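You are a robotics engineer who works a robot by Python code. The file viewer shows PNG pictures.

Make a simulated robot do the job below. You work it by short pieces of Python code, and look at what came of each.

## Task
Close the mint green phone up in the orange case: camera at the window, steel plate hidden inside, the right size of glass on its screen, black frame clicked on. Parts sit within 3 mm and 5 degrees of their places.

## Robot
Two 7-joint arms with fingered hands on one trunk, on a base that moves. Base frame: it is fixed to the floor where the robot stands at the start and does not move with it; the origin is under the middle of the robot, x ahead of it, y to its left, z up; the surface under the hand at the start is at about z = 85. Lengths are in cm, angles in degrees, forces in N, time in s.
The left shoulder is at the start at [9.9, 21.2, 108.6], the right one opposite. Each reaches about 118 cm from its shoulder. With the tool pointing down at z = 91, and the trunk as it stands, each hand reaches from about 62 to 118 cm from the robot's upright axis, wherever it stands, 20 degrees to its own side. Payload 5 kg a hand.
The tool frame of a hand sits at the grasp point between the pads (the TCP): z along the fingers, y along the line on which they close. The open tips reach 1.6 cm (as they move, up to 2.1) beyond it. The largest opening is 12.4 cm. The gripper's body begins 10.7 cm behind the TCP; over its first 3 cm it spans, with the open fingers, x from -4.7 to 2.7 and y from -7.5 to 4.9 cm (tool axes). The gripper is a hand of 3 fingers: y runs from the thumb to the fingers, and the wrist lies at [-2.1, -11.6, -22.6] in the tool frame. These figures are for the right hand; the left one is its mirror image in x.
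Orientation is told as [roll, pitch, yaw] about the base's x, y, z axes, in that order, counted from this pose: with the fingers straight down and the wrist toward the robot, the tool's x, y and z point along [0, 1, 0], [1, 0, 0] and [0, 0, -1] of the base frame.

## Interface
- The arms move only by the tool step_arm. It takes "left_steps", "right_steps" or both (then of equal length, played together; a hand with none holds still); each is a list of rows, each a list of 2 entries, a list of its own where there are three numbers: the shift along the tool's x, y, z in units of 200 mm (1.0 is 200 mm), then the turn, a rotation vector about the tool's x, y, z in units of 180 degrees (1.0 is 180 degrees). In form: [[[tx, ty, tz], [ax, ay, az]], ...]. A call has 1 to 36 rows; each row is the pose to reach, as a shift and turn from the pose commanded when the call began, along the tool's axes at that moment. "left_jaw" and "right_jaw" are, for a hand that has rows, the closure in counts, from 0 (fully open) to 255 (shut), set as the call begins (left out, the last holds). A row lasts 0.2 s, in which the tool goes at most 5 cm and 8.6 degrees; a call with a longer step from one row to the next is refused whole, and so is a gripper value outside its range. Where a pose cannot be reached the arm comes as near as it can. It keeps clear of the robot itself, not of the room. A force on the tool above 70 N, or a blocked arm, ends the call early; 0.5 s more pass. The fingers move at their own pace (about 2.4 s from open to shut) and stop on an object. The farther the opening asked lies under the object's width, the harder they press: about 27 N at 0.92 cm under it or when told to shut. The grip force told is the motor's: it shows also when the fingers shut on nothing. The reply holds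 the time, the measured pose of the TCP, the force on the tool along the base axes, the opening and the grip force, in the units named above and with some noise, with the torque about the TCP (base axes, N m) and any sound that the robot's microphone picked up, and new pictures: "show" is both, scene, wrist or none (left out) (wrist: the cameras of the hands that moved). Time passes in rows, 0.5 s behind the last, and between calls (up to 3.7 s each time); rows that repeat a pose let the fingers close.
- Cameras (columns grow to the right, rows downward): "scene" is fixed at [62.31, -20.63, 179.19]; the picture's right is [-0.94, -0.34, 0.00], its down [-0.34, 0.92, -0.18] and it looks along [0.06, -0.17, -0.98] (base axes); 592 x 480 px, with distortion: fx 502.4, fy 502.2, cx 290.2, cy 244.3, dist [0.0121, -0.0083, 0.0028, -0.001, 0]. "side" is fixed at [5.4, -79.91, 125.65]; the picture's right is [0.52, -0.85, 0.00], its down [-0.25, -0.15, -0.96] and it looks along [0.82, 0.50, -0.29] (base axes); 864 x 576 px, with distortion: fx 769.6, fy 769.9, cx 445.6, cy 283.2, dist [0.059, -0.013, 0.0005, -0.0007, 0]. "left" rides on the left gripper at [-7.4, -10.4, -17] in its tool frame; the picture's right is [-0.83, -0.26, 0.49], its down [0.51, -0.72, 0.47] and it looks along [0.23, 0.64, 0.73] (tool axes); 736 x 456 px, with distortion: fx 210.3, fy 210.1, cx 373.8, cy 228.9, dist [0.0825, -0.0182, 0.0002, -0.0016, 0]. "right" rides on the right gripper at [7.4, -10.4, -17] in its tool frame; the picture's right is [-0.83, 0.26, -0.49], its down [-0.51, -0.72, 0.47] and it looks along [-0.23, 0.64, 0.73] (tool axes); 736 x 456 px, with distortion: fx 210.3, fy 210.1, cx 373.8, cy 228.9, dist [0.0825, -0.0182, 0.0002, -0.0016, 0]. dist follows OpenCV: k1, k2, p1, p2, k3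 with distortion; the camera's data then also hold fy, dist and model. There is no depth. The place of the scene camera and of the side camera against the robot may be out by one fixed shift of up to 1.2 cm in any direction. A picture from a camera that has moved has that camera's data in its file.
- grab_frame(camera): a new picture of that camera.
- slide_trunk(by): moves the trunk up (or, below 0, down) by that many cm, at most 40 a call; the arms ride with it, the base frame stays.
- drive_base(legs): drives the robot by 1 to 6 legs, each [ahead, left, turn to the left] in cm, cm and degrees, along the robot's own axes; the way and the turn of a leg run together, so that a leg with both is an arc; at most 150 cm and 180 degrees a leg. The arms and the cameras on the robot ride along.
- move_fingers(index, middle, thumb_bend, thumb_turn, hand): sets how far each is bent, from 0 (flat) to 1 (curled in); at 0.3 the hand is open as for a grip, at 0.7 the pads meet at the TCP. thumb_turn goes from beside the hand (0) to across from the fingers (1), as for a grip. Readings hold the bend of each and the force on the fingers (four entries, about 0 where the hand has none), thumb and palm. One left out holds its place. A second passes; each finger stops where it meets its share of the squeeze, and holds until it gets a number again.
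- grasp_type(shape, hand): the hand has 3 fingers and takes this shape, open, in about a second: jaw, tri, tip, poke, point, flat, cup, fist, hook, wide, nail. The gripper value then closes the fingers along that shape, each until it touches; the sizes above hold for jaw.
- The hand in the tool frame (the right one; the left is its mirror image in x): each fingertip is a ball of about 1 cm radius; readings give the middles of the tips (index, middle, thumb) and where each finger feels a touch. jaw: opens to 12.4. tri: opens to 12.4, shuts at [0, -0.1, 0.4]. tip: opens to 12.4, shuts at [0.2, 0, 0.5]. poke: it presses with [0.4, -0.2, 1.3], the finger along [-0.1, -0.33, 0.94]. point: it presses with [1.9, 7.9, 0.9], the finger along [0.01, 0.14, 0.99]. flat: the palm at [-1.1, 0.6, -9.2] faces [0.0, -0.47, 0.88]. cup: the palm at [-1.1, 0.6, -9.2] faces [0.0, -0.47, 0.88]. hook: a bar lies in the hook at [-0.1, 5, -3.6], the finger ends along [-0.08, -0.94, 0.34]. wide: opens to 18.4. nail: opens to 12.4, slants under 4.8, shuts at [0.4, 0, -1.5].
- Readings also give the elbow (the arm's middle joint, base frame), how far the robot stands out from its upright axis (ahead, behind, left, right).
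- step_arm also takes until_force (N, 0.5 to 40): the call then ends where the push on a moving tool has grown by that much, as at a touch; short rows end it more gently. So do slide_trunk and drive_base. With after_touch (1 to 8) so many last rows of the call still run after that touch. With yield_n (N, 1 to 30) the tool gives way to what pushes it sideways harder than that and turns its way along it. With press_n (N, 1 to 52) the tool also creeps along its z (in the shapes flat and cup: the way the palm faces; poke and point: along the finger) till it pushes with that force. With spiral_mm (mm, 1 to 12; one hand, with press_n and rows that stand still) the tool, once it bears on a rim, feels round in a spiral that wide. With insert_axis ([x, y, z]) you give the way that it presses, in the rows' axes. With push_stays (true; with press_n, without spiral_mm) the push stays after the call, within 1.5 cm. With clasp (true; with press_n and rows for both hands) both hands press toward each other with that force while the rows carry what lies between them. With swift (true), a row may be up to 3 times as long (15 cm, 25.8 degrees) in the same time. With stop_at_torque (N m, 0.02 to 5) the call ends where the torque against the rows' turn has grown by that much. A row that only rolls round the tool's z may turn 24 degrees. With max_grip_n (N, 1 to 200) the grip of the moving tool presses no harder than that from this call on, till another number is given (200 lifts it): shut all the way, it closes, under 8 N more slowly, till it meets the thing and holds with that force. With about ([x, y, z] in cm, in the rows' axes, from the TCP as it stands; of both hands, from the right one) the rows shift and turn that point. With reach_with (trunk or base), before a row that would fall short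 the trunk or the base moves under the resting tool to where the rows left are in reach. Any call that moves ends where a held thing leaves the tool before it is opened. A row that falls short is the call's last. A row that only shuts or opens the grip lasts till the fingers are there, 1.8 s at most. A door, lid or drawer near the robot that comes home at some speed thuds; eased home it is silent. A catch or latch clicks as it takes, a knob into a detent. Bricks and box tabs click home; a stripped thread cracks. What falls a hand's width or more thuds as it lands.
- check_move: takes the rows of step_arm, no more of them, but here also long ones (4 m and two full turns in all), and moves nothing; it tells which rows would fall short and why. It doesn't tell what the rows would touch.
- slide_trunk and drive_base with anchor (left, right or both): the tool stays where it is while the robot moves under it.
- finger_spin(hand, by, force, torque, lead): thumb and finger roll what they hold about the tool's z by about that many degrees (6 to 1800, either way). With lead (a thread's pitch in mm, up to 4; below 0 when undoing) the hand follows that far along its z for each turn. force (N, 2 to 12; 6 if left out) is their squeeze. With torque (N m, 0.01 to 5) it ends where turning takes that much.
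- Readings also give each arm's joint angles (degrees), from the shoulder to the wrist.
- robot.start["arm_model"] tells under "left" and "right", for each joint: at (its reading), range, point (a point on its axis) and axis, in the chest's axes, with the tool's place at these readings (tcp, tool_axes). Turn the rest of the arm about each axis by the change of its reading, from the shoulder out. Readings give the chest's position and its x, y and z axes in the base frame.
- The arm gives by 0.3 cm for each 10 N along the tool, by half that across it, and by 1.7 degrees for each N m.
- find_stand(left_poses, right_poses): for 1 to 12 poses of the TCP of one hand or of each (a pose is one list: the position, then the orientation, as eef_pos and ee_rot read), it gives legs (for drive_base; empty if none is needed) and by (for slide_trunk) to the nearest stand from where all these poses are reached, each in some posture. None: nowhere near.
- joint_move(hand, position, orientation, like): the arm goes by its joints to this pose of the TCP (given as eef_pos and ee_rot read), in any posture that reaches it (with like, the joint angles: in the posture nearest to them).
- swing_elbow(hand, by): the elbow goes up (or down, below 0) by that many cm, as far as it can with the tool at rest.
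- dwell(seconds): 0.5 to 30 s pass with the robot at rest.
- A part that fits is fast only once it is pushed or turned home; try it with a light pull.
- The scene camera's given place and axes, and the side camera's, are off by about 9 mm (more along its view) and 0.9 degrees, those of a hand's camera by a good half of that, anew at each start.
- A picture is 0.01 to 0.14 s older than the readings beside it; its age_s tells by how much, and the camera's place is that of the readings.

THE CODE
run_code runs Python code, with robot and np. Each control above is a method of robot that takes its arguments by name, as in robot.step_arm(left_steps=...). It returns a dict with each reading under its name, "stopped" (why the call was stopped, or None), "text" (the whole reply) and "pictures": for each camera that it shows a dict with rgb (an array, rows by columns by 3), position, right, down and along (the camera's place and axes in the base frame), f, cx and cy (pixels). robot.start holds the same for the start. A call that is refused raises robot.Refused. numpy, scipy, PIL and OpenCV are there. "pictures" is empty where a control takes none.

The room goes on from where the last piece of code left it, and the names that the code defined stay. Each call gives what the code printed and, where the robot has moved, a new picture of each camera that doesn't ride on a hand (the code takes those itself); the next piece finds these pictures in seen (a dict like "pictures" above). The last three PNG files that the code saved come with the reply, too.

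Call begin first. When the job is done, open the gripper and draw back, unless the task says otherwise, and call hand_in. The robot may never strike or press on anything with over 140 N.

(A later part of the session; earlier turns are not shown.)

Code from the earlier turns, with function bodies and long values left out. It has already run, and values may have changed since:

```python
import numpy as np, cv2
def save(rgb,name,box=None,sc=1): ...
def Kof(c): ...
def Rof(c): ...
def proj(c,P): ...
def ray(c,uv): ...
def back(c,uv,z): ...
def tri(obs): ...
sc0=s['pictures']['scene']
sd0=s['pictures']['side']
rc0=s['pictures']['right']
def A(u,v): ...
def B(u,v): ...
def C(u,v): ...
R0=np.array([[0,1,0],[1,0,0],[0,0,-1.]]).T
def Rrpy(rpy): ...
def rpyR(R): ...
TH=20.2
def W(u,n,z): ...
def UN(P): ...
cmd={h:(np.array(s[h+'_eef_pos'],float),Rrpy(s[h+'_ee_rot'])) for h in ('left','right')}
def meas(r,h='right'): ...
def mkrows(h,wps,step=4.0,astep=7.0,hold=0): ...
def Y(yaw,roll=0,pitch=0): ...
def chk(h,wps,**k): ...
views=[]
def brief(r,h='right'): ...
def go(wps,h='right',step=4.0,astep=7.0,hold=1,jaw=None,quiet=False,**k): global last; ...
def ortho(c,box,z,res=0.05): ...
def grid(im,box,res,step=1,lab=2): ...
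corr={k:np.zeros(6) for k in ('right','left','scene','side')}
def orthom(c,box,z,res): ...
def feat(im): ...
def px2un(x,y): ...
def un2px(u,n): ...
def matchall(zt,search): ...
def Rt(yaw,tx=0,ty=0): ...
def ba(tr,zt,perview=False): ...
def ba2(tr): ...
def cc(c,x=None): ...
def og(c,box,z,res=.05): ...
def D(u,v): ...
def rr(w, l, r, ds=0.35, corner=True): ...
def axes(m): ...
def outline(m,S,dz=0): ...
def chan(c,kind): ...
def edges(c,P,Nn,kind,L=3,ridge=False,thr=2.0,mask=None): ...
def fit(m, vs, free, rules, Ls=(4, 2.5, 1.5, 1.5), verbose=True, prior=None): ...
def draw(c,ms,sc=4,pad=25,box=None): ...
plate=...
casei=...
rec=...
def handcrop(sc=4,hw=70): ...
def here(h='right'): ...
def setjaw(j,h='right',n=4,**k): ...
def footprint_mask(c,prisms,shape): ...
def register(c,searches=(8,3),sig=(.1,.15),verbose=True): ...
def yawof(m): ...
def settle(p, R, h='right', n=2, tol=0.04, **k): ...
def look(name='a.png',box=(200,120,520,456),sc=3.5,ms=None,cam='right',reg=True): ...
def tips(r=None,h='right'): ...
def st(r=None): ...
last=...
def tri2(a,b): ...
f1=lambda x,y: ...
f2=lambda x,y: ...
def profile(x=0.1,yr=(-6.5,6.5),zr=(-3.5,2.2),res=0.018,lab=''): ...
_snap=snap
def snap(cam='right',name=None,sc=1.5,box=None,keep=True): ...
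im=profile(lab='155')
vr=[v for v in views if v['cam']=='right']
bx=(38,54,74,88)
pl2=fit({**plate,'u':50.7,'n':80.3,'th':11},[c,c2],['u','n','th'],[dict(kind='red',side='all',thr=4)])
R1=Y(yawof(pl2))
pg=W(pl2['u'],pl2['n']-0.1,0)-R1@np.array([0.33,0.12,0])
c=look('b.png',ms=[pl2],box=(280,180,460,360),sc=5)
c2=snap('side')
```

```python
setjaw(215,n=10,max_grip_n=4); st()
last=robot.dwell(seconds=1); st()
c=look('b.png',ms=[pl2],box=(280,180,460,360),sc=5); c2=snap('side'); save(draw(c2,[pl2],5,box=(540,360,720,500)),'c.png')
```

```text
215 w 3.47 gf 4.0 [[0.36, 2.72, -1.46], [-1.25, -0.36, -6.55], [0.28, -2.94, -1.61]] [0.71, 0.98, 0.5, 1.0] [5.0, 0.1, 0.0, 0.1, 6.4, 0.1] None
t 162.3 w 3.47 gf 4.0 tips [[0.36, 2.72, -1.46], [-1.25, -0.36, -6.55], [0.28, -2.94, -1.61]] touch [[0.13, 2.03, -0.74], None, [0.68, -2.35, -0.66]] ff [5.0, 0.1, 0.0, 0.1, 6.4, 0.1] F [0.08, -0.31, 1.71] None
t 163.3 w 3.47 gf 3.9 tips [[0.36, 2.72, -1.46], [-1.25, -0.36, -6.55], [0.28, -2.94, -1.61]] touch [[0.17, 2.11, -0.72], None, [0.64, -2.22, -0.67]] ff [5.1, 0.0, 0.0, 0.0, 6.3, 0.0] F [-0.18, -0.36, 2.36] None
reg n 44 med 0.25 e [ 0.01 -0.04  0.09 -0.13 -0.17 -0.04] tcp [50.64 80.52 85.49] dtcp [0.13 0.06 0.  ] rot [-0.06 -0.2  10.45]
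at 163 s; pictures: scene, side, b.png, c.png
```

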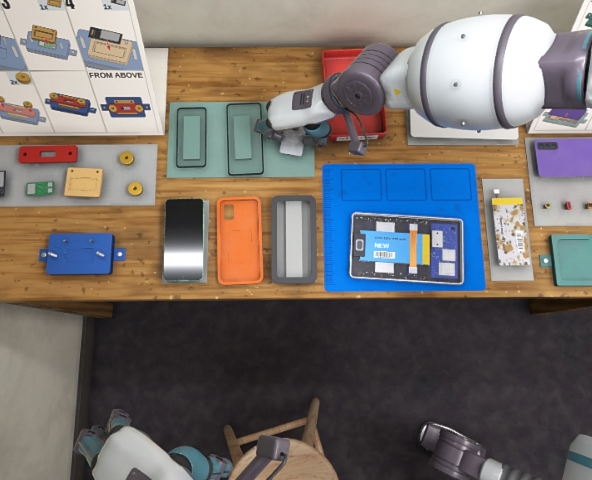

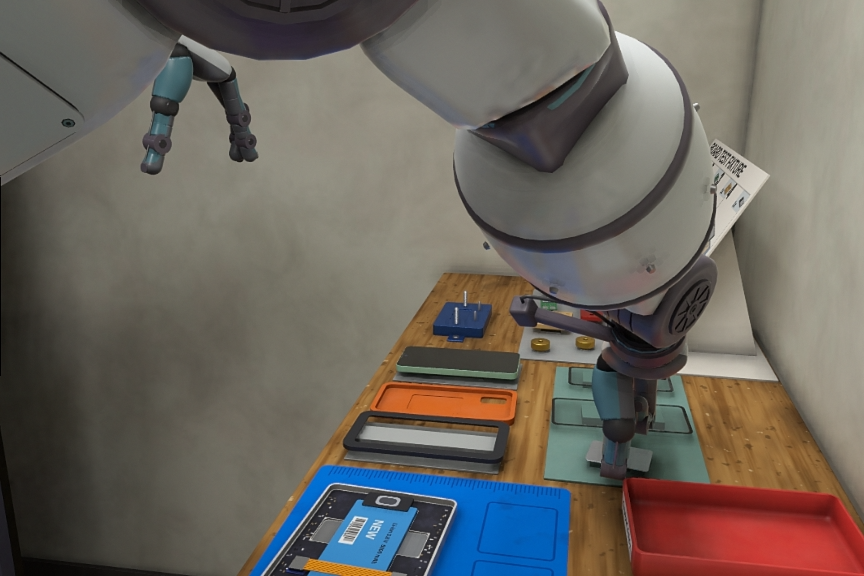

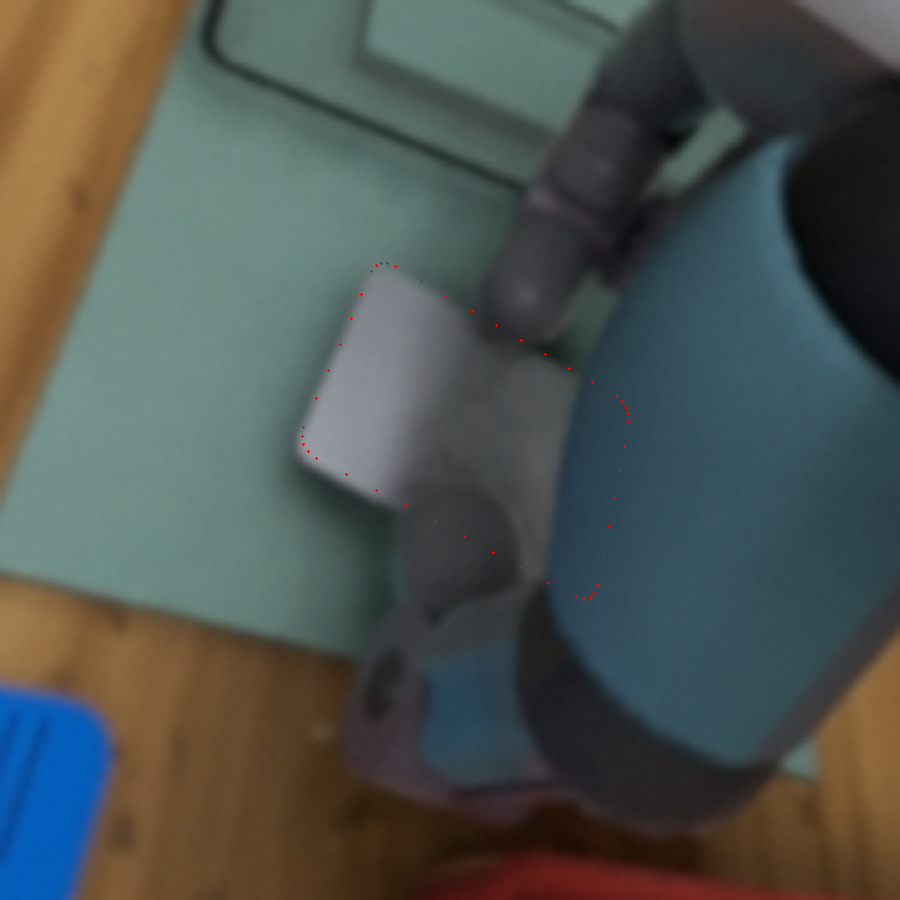

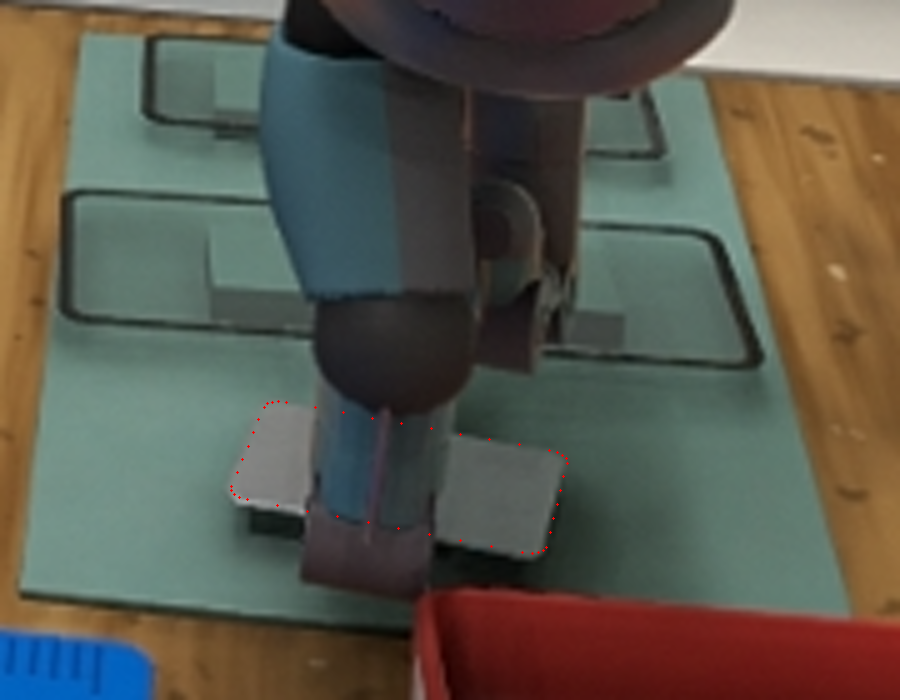

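```python
cmd['right']=meas(last); p,R=here()
go((p+[0,0,0.7],R),hold=2,step=0.25); st()
for i in range(2):
    last=robot.dwell(seconds=1.5); st()
c=look('b.png',ms=[pl2],box=(280,180,460,360),sc=5); c2=snap('side'); save(draw(c2,[pl2],5,box=(540,360,720,500)),'c.png')
```

```text
t 164.4 stop None | UN [50.5  80.55 86.1 ] rot [0.0, 0.0, 10.5] F [0.21, -0.16, -0.39] w 3.43 gf 4.6 | err [-0.01  0.09 -0.09] q [7.6, 128.5, -6.3, 93.9, -29.1, 19.0, 149.8]
    ["right joints allow a turn about the tool's z of: [20.0, -350.0]"]
t 164.4 w 3.43 gf 4.6 tips [[0.36, 2.72, -1.46], [-1.25, -0.36, -6.55], [0.28, -2.94, -1.61]] touch [[0.06, 2.06, -0.7], None, [0.63, -2.14, -0.72]] ff [6.2, 0.0, 0.0, 0.0, 5.3, 0.0] F [0.21, -0.16, -0.39] None
t 165.9 w 3.43 gf 3.3 tips [[0.36, 2.72, -1.46], [-1.25, -0.36, -6.55], [0.28, -2.94, -1.61]] touch [[0.07, 2.15, -0.63], None, [0.69, -2.24, -0.71]] ff [6.1, 0.0, 0.0, 0.1, 5.3, 0.1] F [-0.02, 0.16, -0.19] None
t 167.4 w 3.43 gf 4.2 tips [[0.36, 2.72, -1.46], [-1.25, -0.36, -6.55], [0.28, -2.94, -1.61]] touch [[0.06, 2.12, -0.69], None, [0.71, -2.13, -0.72]] ff [6.3, 0.1, 0.0, 0.0, 5.2, 0.0] F [-0.15, 0.03, -0.11] None
reg n 58 med 0.24 e [ 0.06 -0.03 -0.08 -0.02  0.12 -0.02] tcp [50.49 80.52 86.18] dtcp [-0.02 -0.03  0.08] rot [ 0.1   0.04 10.55]
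at 167 s; pictures: scene, side, b.png, c.png
```

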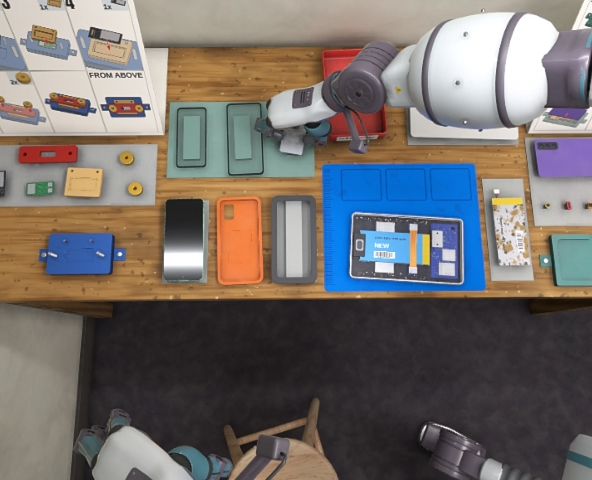

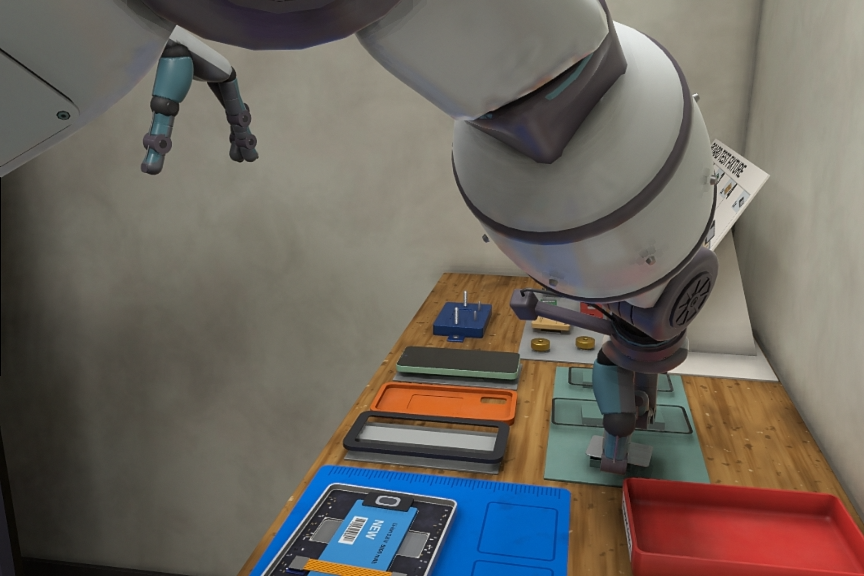

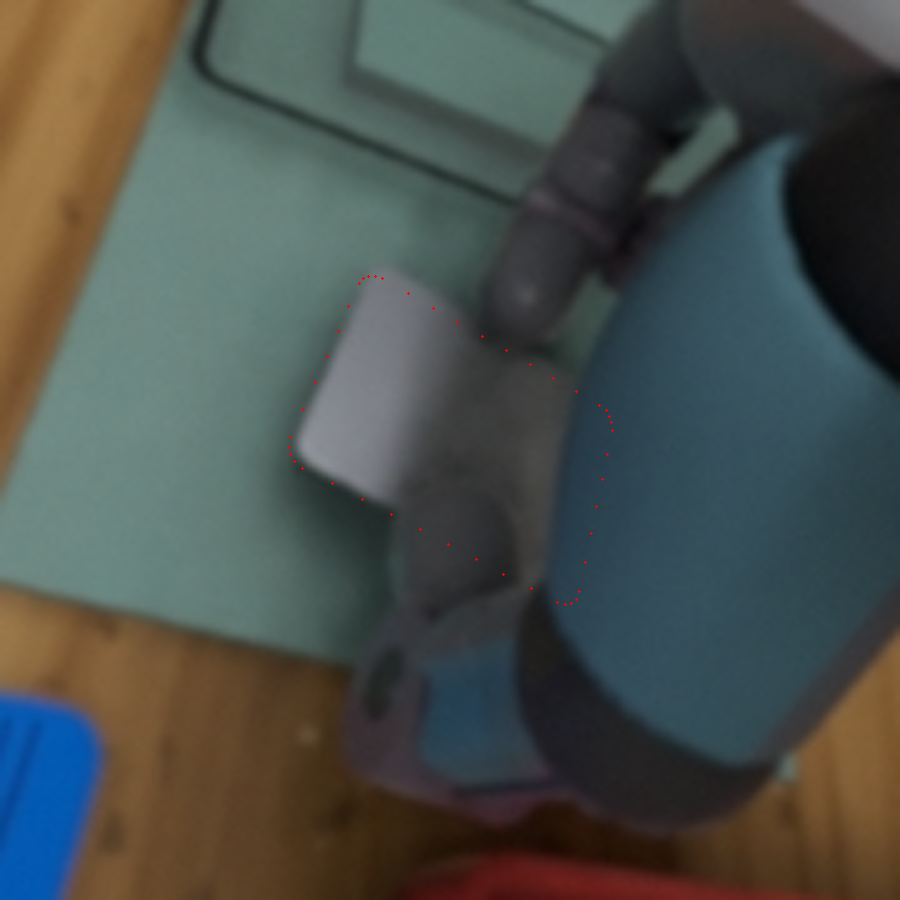

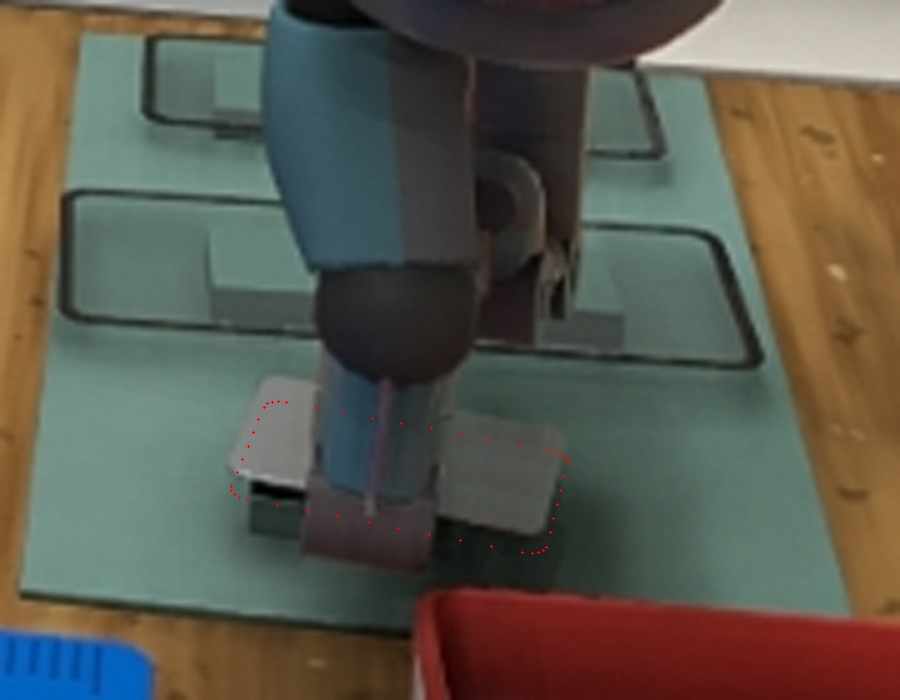

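```python
cmd['right']=meas(last); p,R=here()
R2=Y(yawof(rec)); off=np.array([0.25,-0.03,0]); pr_=W(rec['u'],rec['n'],0)-R2@off
go([(p+[0,0,2.6],R),(W(57,70,88.7),Y(18)),(pr_+[0,0,88.5],R2)],hold=1,step=1.5); st()
cmd['right']=meas(last)
go((pr_+[0,0,86.3],R2),hold=2,step=0.5); st()
c=snap(); register(c); c2=snap('side')
def held(m,off,c):
    p,R=(c['tcp'],c['R']) if 'tcp' in c else meas(c['state']); q=UN(p+R@np.array(off)); return {**m,'u':q[0],'n':q[1],'z':q[2],'th':TH-rpyR(R)[2]}
ph=held(plate,[0.25,-0.03,-0.72],c); print(ph)
save(draw(c,[ph,rec,casei],5,box=(240,160,460,360)),'a.png'); save(draw(c2,[ph,rec],6,box=(365,345,535,445)),'b.png')
```

```text
t 171.8 stop None | UN [60.43 59.38 88.56] rot [-0.1, 0.0, 22.8] F [0.8, 0.0, 0.0] w 3.42 gf 4.2 | err [-0.08  0.    0.06] q [3.1, 144.6, 3.8, 106.3, -26.9, 10.6, 157.1]
    ["right joints allow a turn about the tool's z of: [0.0, -360.0]"]
t 171.8 w 3.42 gf 4.2 tips [[0.36, 2.72, -1.46], [-1.25, -0.36, -6.55], [0.23, -2.76, -1.7]] touch [[0.06, 2.14, -0.72], None, [0.48, -2.29, -0.72]] ff [5.4, 0.0, 0.0, 0.0, 8.7, 0.0] F None None
t 173.3 stop None | UN [60.52 59.35 86.21] rot [-0.1, 0.0, 22.8] F [-0.2, -0.26, -0.39] w 3.42 gf 4.1 | err [ 0.   -0.03 -0.09] q [0.9, 144.4, 3.9, 106.3, -26.7, 8.5, 156.3]
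    ["right joints allow a turn about the tool's z of: [0.0, -360.0]"]
t 173.3 w 3.42 gf 4.1 tips [[0.36, 2.72, -1.46], [-1.25, -0.36, -6.55], [0.23, -2.76, -1.7]] touch [[0.12, 2.03, -0.79], None, [0.52, -2.3, -0.72]] ff [5.5, 0.1, 0.0, 0.0, 8.8, 0.1] F [-0.2, -0.26, -0.39] None
reg n 19 med 0.09 e [-0.02  0.02  0.05  0.06 -0.03 -0.03] tcp [60.52 59.37 86.15] dtcp [-0.    0.02 -0.06] rot [-0.11  0.03 22.73]
{'u': np.float64(60.47511826582601), 'n': np.float64(59.11679476831185), 'z': np.float64(86.86547527312915), 'th': np.float64(-2.530462403749471), 'w': np.float64(4.394563259988794), 'l': np.float64(6.16611384005577), 'r': 0.4}
at 173 s; pictures: scene, side, a.png, b.png
```

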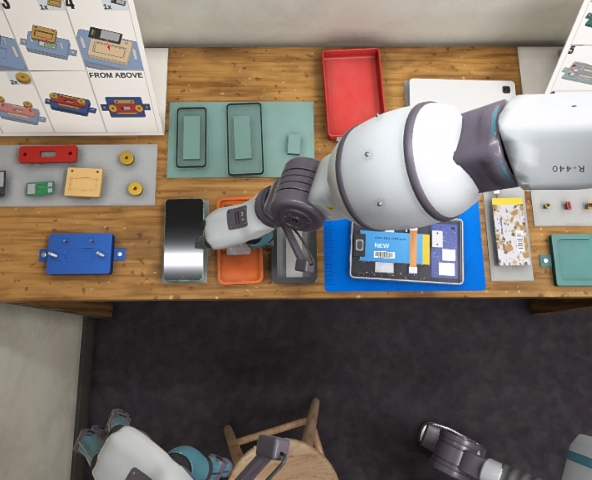

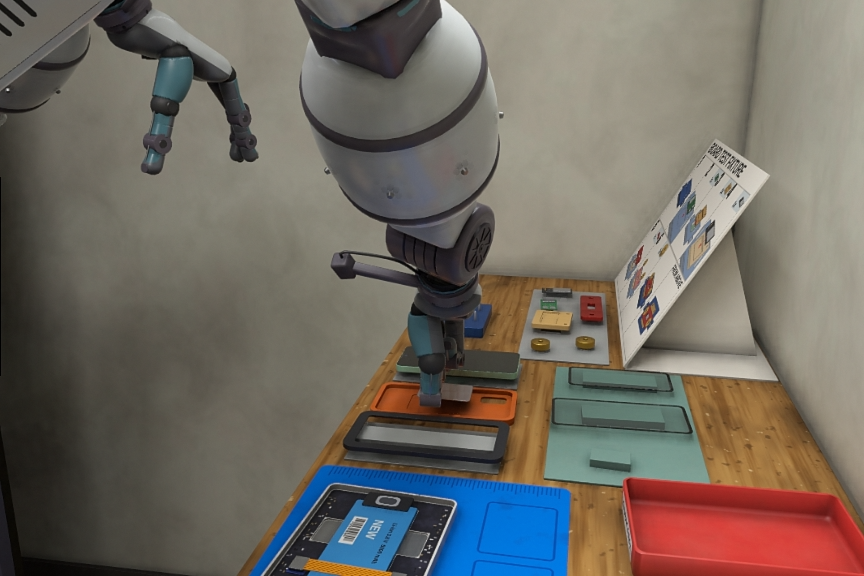

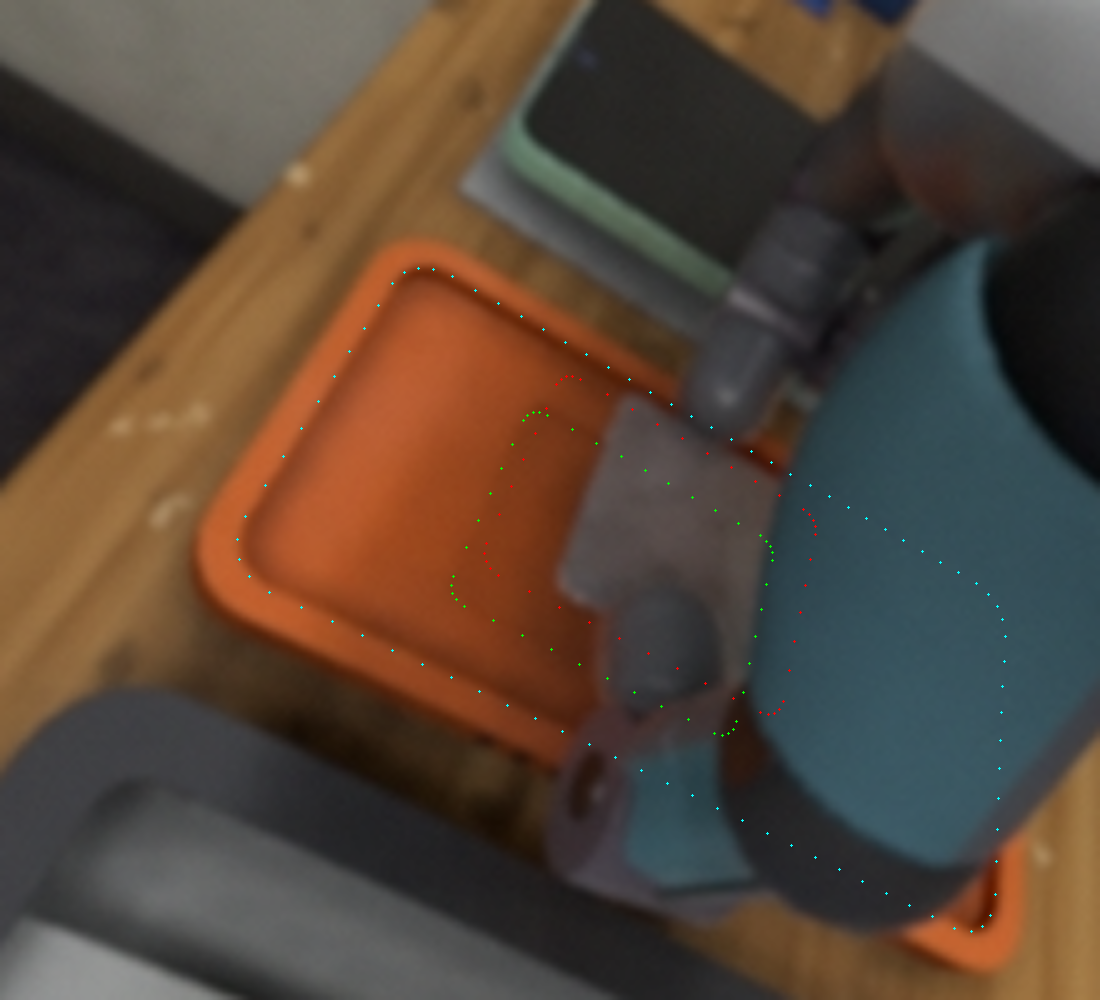

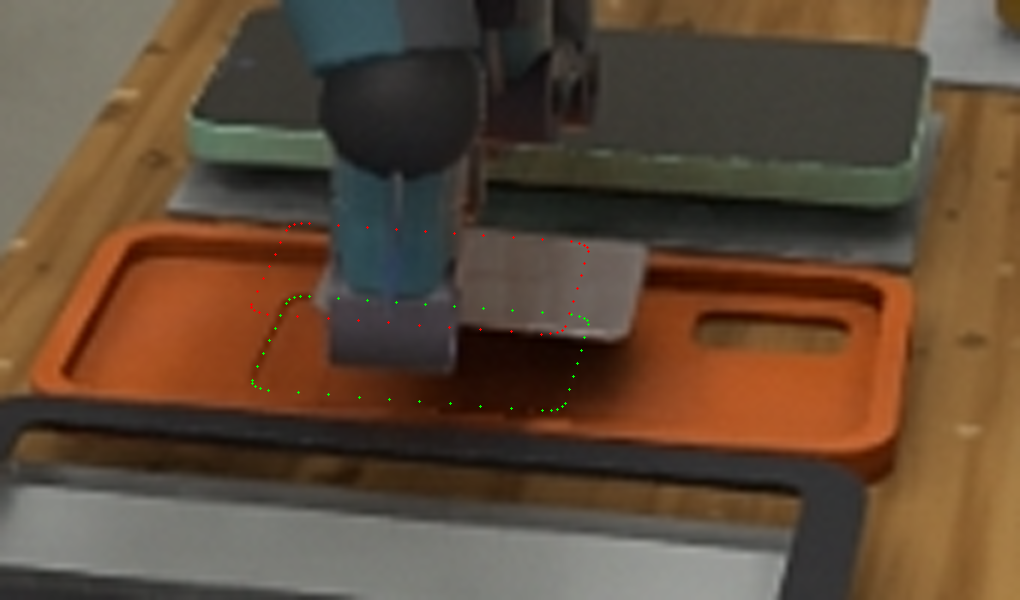

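```python
def mkmask(c,polys,base=None):
    m=np.zeros(c['rgb'].shape[:2],np.uint8) if base is None else base.copy()
    for p in polys: cv2.fillPoly(m,[np.round(np.array(p)).astype(np.int32)],1)
    c['mask']=m
def fitheld(c,c2,m0):
    mkmask(c,[[(240+x/5,160+y/5) for x,y in [(670,380),(690,450),(765,470),(740,690),(730,600),(660,570),(595,610),(540,800),(540,1000),(1100,1000),(1100,0),(800,0)]]])
    mkmask(c2,[[(365+x/6,345+y/6) for x,y in [(325,0),(325,390),(470,390),(495,0)]]])
    return fit(m0,[c,c2],['u','n','z','th','ta'],[dict(kind='blue',thr=3)],prior={'z':(m0['z'],.08),'ta':(0,2)})
ph=fitheld(c,c2,{**ph,'n':60.4,'ta':0})
cA,cB=snap(),snap('side'); cA['e']=c['e']
ph2=fitheld(cA,cB,ph)
save(draw(cA,[ph2,rec,casei],5,box=(240,160,460,360)),'a.png'); save(draw(cB,[ph2,rec],6,box=(365,345,535,445)),'b.png')
```

```text
{'u': 60.674, 'n': 60.317, 'z': 86.958, 'th': -3.079, 'w': 4.395, 'l': 6.166, 'r': 0.4, 'ta': 3.353} n 63 med 0.21
{'u': 60.672, 'n': 60.317, 'z': 86.961, 'th': -3.161, 'w': 4.395, 'l': 6.166, 'r': 0.4, 'ta': 3.392} n 63 med 0.14
at 173 s; pictures: a.png, b.png
```

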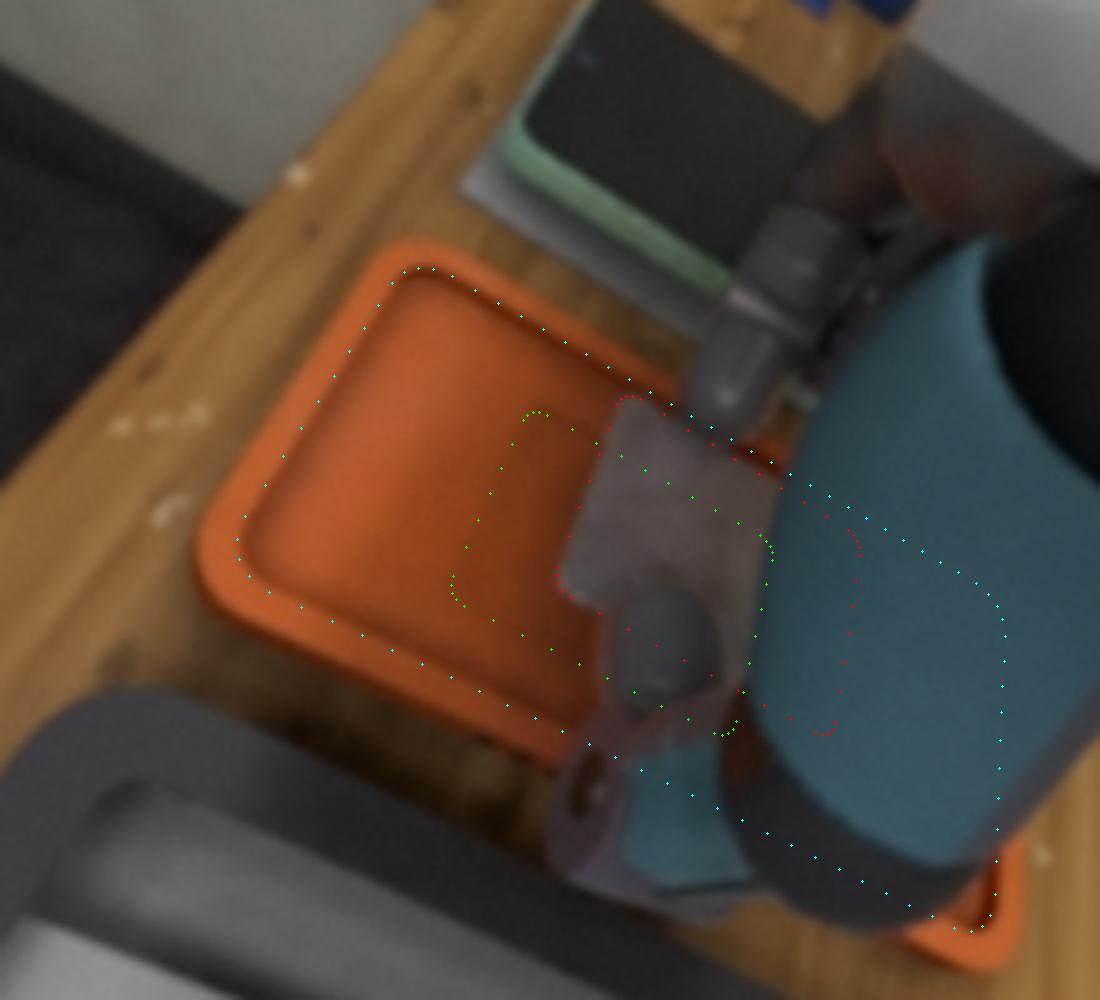

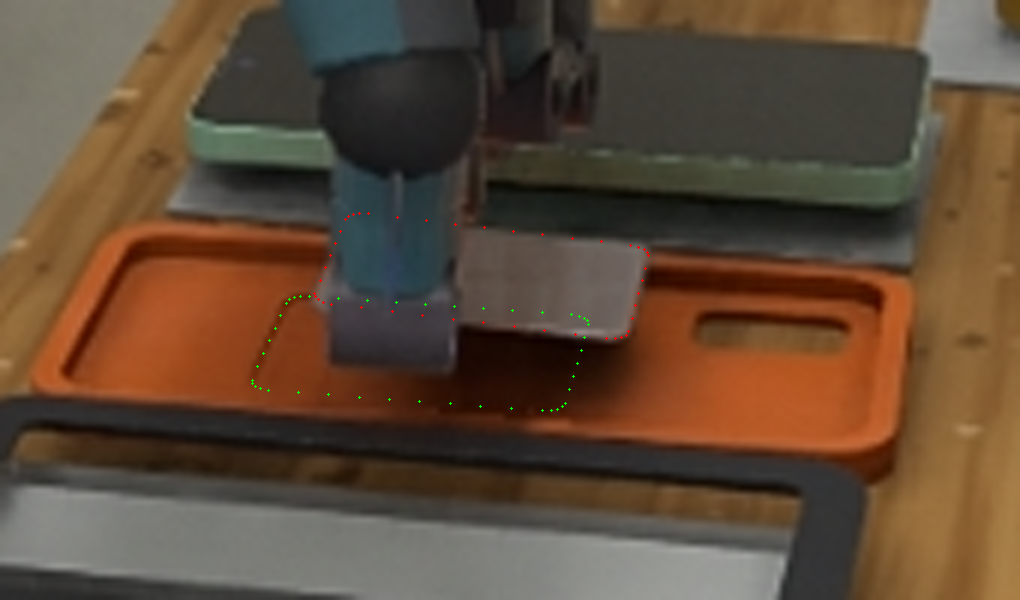

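```python
pref=meas(last)[0].copy(); href=dict(ph2)
def fitheld2(c,c2,m0):
    mkmask(c,[[(240+x/5,160+y/5) for x,y in [(670,380),(690,450),(765,470),(740,690),(730,600),(660,570),(595,610),(540,800),(540,1000),(1100,1000),(1100,0),(800,0)]]])
    d=proj(cc(c2),meas(last)[0])[0]-proj(cc(c2),pref)[0]
    mkmask(c2,[[(365+x/6+d[0],345+y/6+d[1]) for x,y in [(325,0),(325,390),(470,390),(495,0)]]])
    return fit(m0,[c,c2],['u','n','z','th','ta'],[dict(kind='blue',thr=3)],prior={'z':(m0['z'],.08),'ta':(3,2)})
cmd['right']=meas(last); p,R=here()
go((p+W(rec['u']-ph2['u']+0.03,rec['n']-ph2['n'],-0.65),R),hold=1,step=0.4); st()
c=snap(); register(c); c2=snap('side'); d=UN(meas(last)[0]-pref)
ph3=fitheld2(c,c2,{**href,'u':href['u']+d[0],'n':href['n']+d[1],'z':href['z']+d[2]}); print('expected',href['u']+d[0],href['n']+d[1],href['z']+d[2],'rec',rec['u'],rec['n'],rec['th'])
save(draw(c,[ph3,rec,casei],5,box=(240,160,460,360)),'a.png'); save(draw(c2,[ph3,rec],6,box=(365,345,535,445)),'b.png')
```

```text
t 174.4 stop None | UN [60.58 58.15 85.6 ] rot [-0.1, 0.0, 22.8] F [-0.1, 0.7, -0.3] w 3.42 gf 4.0 | err [ 0.22 -0.01  0.04] q [0.6, 145.5, 3.6, 107.7, -26.2, 6.7, 156.7]
    ["right joints allow a turn about the tool's z of: [0.0, -360.0]"]
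t 174.4 w 3.42 gf 4.0 tips [[0.36, 2.72, -1.46], [-1.25, -0.36, -6.55], [0.23, -2.76, -1.7]] touch [[0.09, 2.07, -0.66], None, [0.5, -2.26, -0.7]] ff [5.6, 0.0, 0.0, 0.0, 8.8, 0.0] F None None
reg n 17 med 0.09 e [ 0.01 -0.07 -0.1  -0.03 -0.09 -0.03] tcp [60.58 58.12 85.73] dtcp [ 0.   -0.03  0.13] rot [-0.14 -0.08 22.75]
{'u': 60.485, 'n': 59.172, 'z': 86.311, 'th': -2.81, 'w': 4.395, 'l': 6.166, 'r': 0.4, 'ta': 3.438} n 60 med 0.19
expected 60.72739612274178 59.123025052132085 86.35066805478496 rec 60.47341322182433 59.131389184765915 -2.7060769427744096
at 174 s; pictures: scene, side, a.png, b.png
```

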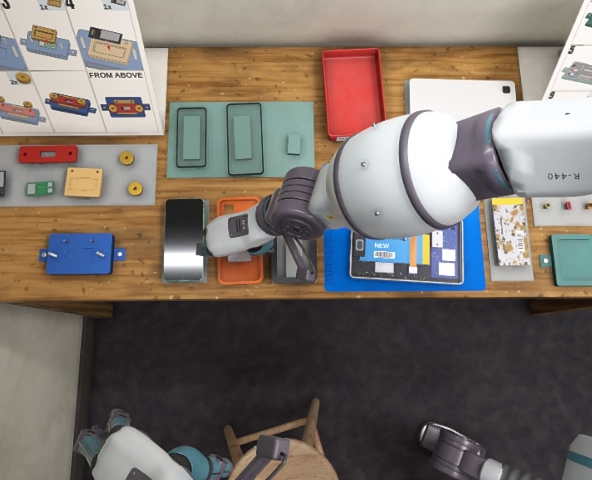

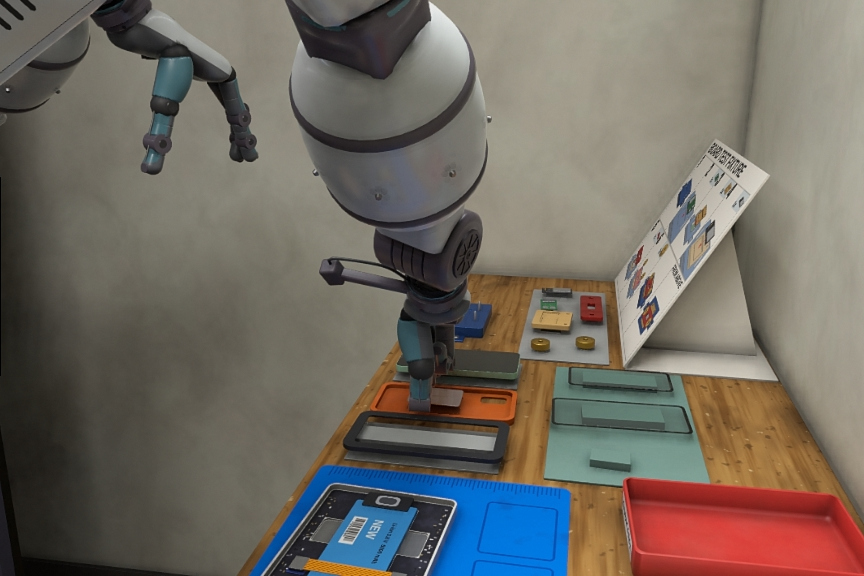

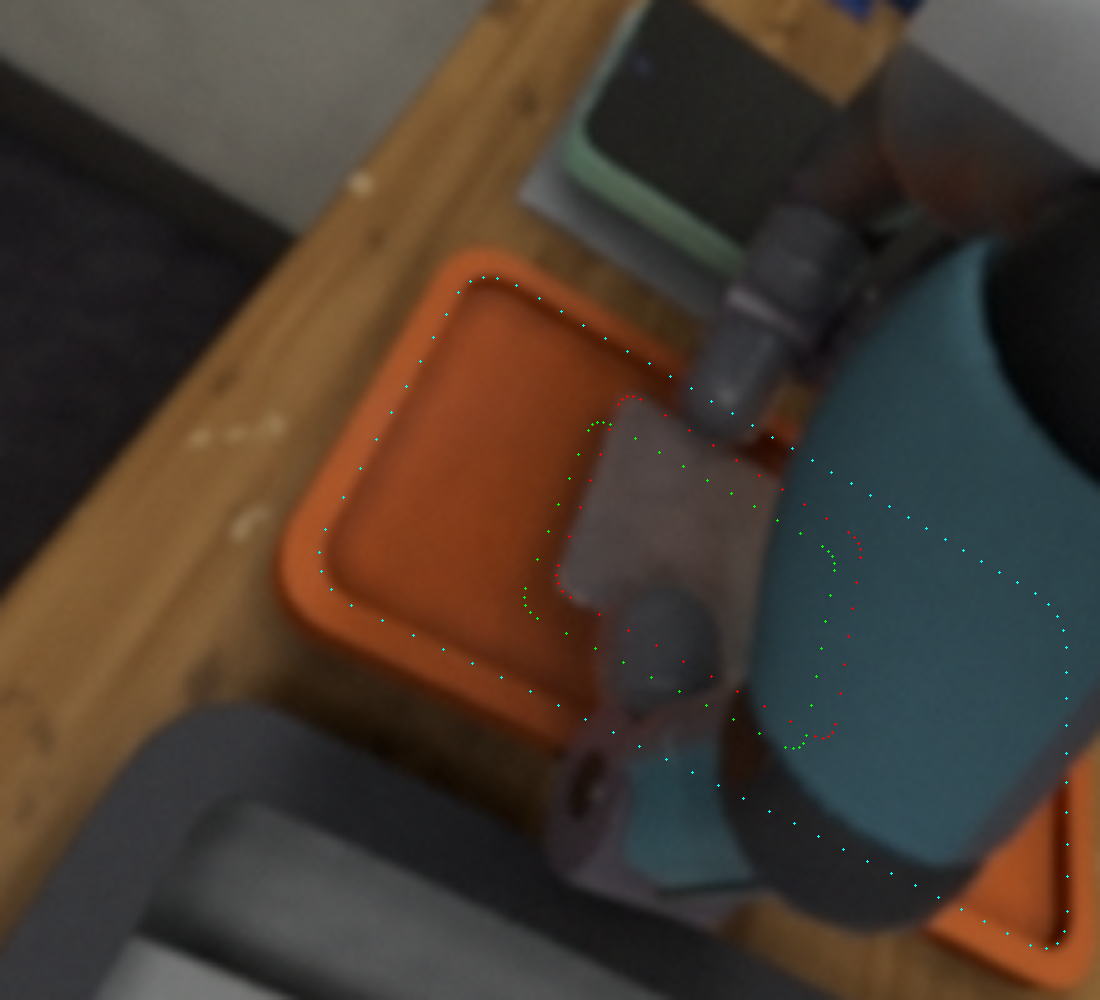

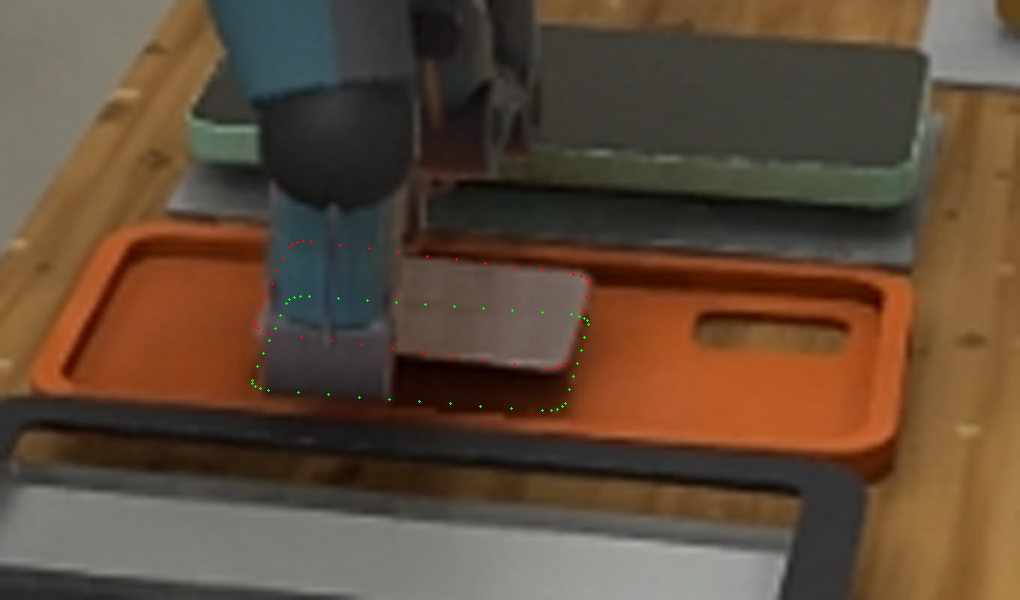

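```python
vr=[v for v in views if v['cam']=='right']
Rc0=Rof(rc0)@R0   # camera axes in the tool frame
for v in vr[-14:]:
    p,R=meas(v['state']); Rt_=Rof(v).T@Rc0; pt=v['position']-Rt_@np.array([7.4,-10.4,-17])
    b=cc(v); a=cc(v,corr['right']); dR=Rof(b).T@Rof(a); pt2=b['position']+dR@(pt-a['position'])
    print(v['state']['time_s'],'reading',UN(p),'cam-derived',UN(pt-p),'registered',UN(pt2-p),rpyR(Rt_)-rpyR(R))
```

```text
79.8 reading [50.63 80.31 88.03] cam-derived [ 0.15  0.07 -0.05] registered [ 0.11  0.02 -0.06] [0.12 0.13 0.02]
89.8 reading [50.58 80.37 86.94] cam-derived [ 0.26  0.03 -0.09] registered [ 0.14  0.05 -0.03] [ 0.08 -0.01 -0.06]
94.4 reading [50.73 80.24 87.31] cam-derived [0.01 0.1  0.01] registered [-0.    0.17 -0.04] [ 0.17 -0.    0.08]
96.9 reading [50.55 80.33 88.11] cam-derived [0.06 0.2  0.06] registered [0.15 0.08 0.05] [ 0.1   0.02 -0.  ]
98.3 reading [50.63 80.26 92.21] cam-derived [ 0.09  0.21 -0.13] registered [ 0.08  0.06 -0.07] [ 0.03 -0.04 -0.  ]
134.3 reading [51.87 86.33 92.99] cam-derived [ 0.17  0.07 -0.2 ] registered [ 0.15 -0.03 -0.21] [ 0.07 -0.02  0.04]
148.7 reading [51.94 85.14 92.98] cam-derived [ 0.09  0.14 -0.2 ] registered [ 0.1   0.08 -0.22] [0.07 0.   0.01]
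156.7 reading [50.6  80.52 87.02] cam-derived [ 0.16 -0.02 -0.2 ] registered [ 0.12  0.   -0.1 ] [0.08 0.1  0.  ]
159.5 reading [50.43 80.45 85.46] cam-derived [ 0.11  0.11 -0.06] registered [ 0.14  0.03 -0.08] [0.15 0.08 0.1 ]
163.3 reading [50.51 80.46 85.49] cam-derived [-0.08 -0.04  0.01] registered [0.05 0.02 0.01] [0.16 0.1  0.1 ]
167.4 reading [50.51 80.55 86.1 ] cam-derived [ 0.04 -0.04 -0.09] registered [ 0.01 -0.06 -0.01] [ 0.11  0.06 -0.  ]
173.3 reading [60.52 59.35 86.21] cam-derived [0.17 0.04 0.16] registered [0.17 0.06 0.1 ] [0.17 0.04 0.03]
173.3 reading [60.52 59.35 86.21] cam-derived [0.17 0.04 0.16] registered [0.17 0.06 0.1 ] [0.17 0.04 0.03]
174.4 reading [60.58 58.15 85.6 ] cam-derived [-0.03  0.15 -0.11] registered [-0.03  0.12  0.02] [0.13 0.07 0.01]
at 174 s; pictures: none, as the robot has not moved
```

```python
_register=register
def register(c,verbose=True,**k):
    _register(c,verbose=False,**k)
    if c['cam']=='right':
        Rt_=Rof(c).T@Rc0; pt=c['position']-Rt_@np.array([7.4,-10.4,-17]); b=cc(c); a=cc(c,corr['right']); dR=Rof(b).T@Rof(a)
        c['tcp']=b['position']+dR@(pt-a['position']); c['R']=dR@Rt_
        if verbose: print('reg e',c['e'],'tcp',UN(c['tcp']),'rot',rpyR(c['R']),'| tcp-cmd',UN(c['tcp']-cmd['right'][0]))
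    return c
p,R=here()
go((p+W(0,-0.03,-0.15),R),hold=1,step=0.1); st()
setjaw(164,n=3); st()
c2=snap('side'); save(draw(c2,[rec],6,box=(365,345,535,445)),'c.png')
p,R=here(); go((p+[0,0,4],R),hold=0,step=1)
go((W(68,66,94),Y(24)),hold=2)
c=snap(); register(c); c2=snap('side'); c3=snap('scene')
pin=fit({**plate,'u':rec['u'],'n':rec['n'],'th':rec['th'],'z':85.3},[c,c2],['u','n','th'],[dict(kind='blue',thr=3)])
save(draw(c,[rec,casei],4),'a.png'); save(draw(c2,[rec],6,box=(365,345,535,445)),'b.png')
```

```text
t 175.1 stop None | UN [60.54 58.15 85.49] rot [-0.1, 0.0, 22.8] F [0.1, -0.3, -0.4] w 3.42 gf 4.2 | err [0.19 0.02 0.08] q [0.6, 145.5, 3.6, 107.7, -26.2, 6.6, 156.6]
    ["right joints allow a turn about the tool's z of: [0.0, -360.0]"]
t 175.1 w 3.42 gf 4.2 tips [[0.36, 2.72, -1.46], [-1.25, -0.36, -6.55], [0.23, -2.76, -1.7]] touch [[0.11, 2.04, -0.66], None, [0.42, -2.32, -0.7]] ff [5.5, 0.0, 0.1, 0.0, 8.8, 0.0] F None None
164 w 4.44 gf 0.1 [[0.3, 3.21, -1.38], [-1.31, -0.38, -6.51], [0.29, -3.3, -1.68]] [0.66, 0.97, 0.46, 1.0] [0.0, 0.0, 0.0, 0.0, 0.1, 0.0] None
t 176.9 w 4.44 gf 0.1 tips [[0.3, 3.21, -1.38], [-1.31, -0.38, -6.51], [0.29, -3.3, -1.68]] touch None ff [0.0, 0.0, 0.0, 0.0, 0.1, 0.0] F [0.1, 0.19, -0.05] None
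t 178.1 stop None | UN [60.37 58.05 89.53] rot [-0.1, 0.0, 22.8] F [-0.5, 0.6, 0.7] w 4.44 gf 0.1 | err [ 0.02 -0.09  0.12] q [4.5, 146.0, 3.2, 107.6, -24.6, 10.2, 156.3]
    ["right joints allow a turn about the tool's z of: [0.0, -360.0]"]
t 179.6 stop None | UN [68.1  65.9  93.99] rot [0.3, 0.2, 24.1] F [0.13, -0.15, 0.06] w 4.44 gf 0.0 | err [ 0.1  -0.1  -0.01] q [-3.9, 142.4, 13.7, 87.0, -24.5, 26.5, 151.7]
    ["right joints allow a turn about the tool's z of: [10.0, -100.0]"]
reg e [ 0.03 -0.03 -0.12 -0.1  -0.1   0.  ] tcp [68.08 65.93 94.05] rot [ 0.39  0.13 24.03] | tcp-cmd [ 0.08 -0.07  0.05]
{'u': 60.46, 'n': 59.17, 'z': 85.3, 'th': -2.745, 'w': 4.395, 'l': 6.166, 'r': 0.4} n 123 med 0.17
at 180 s; pictures: scene, side, c.png, a.png, b.png
```

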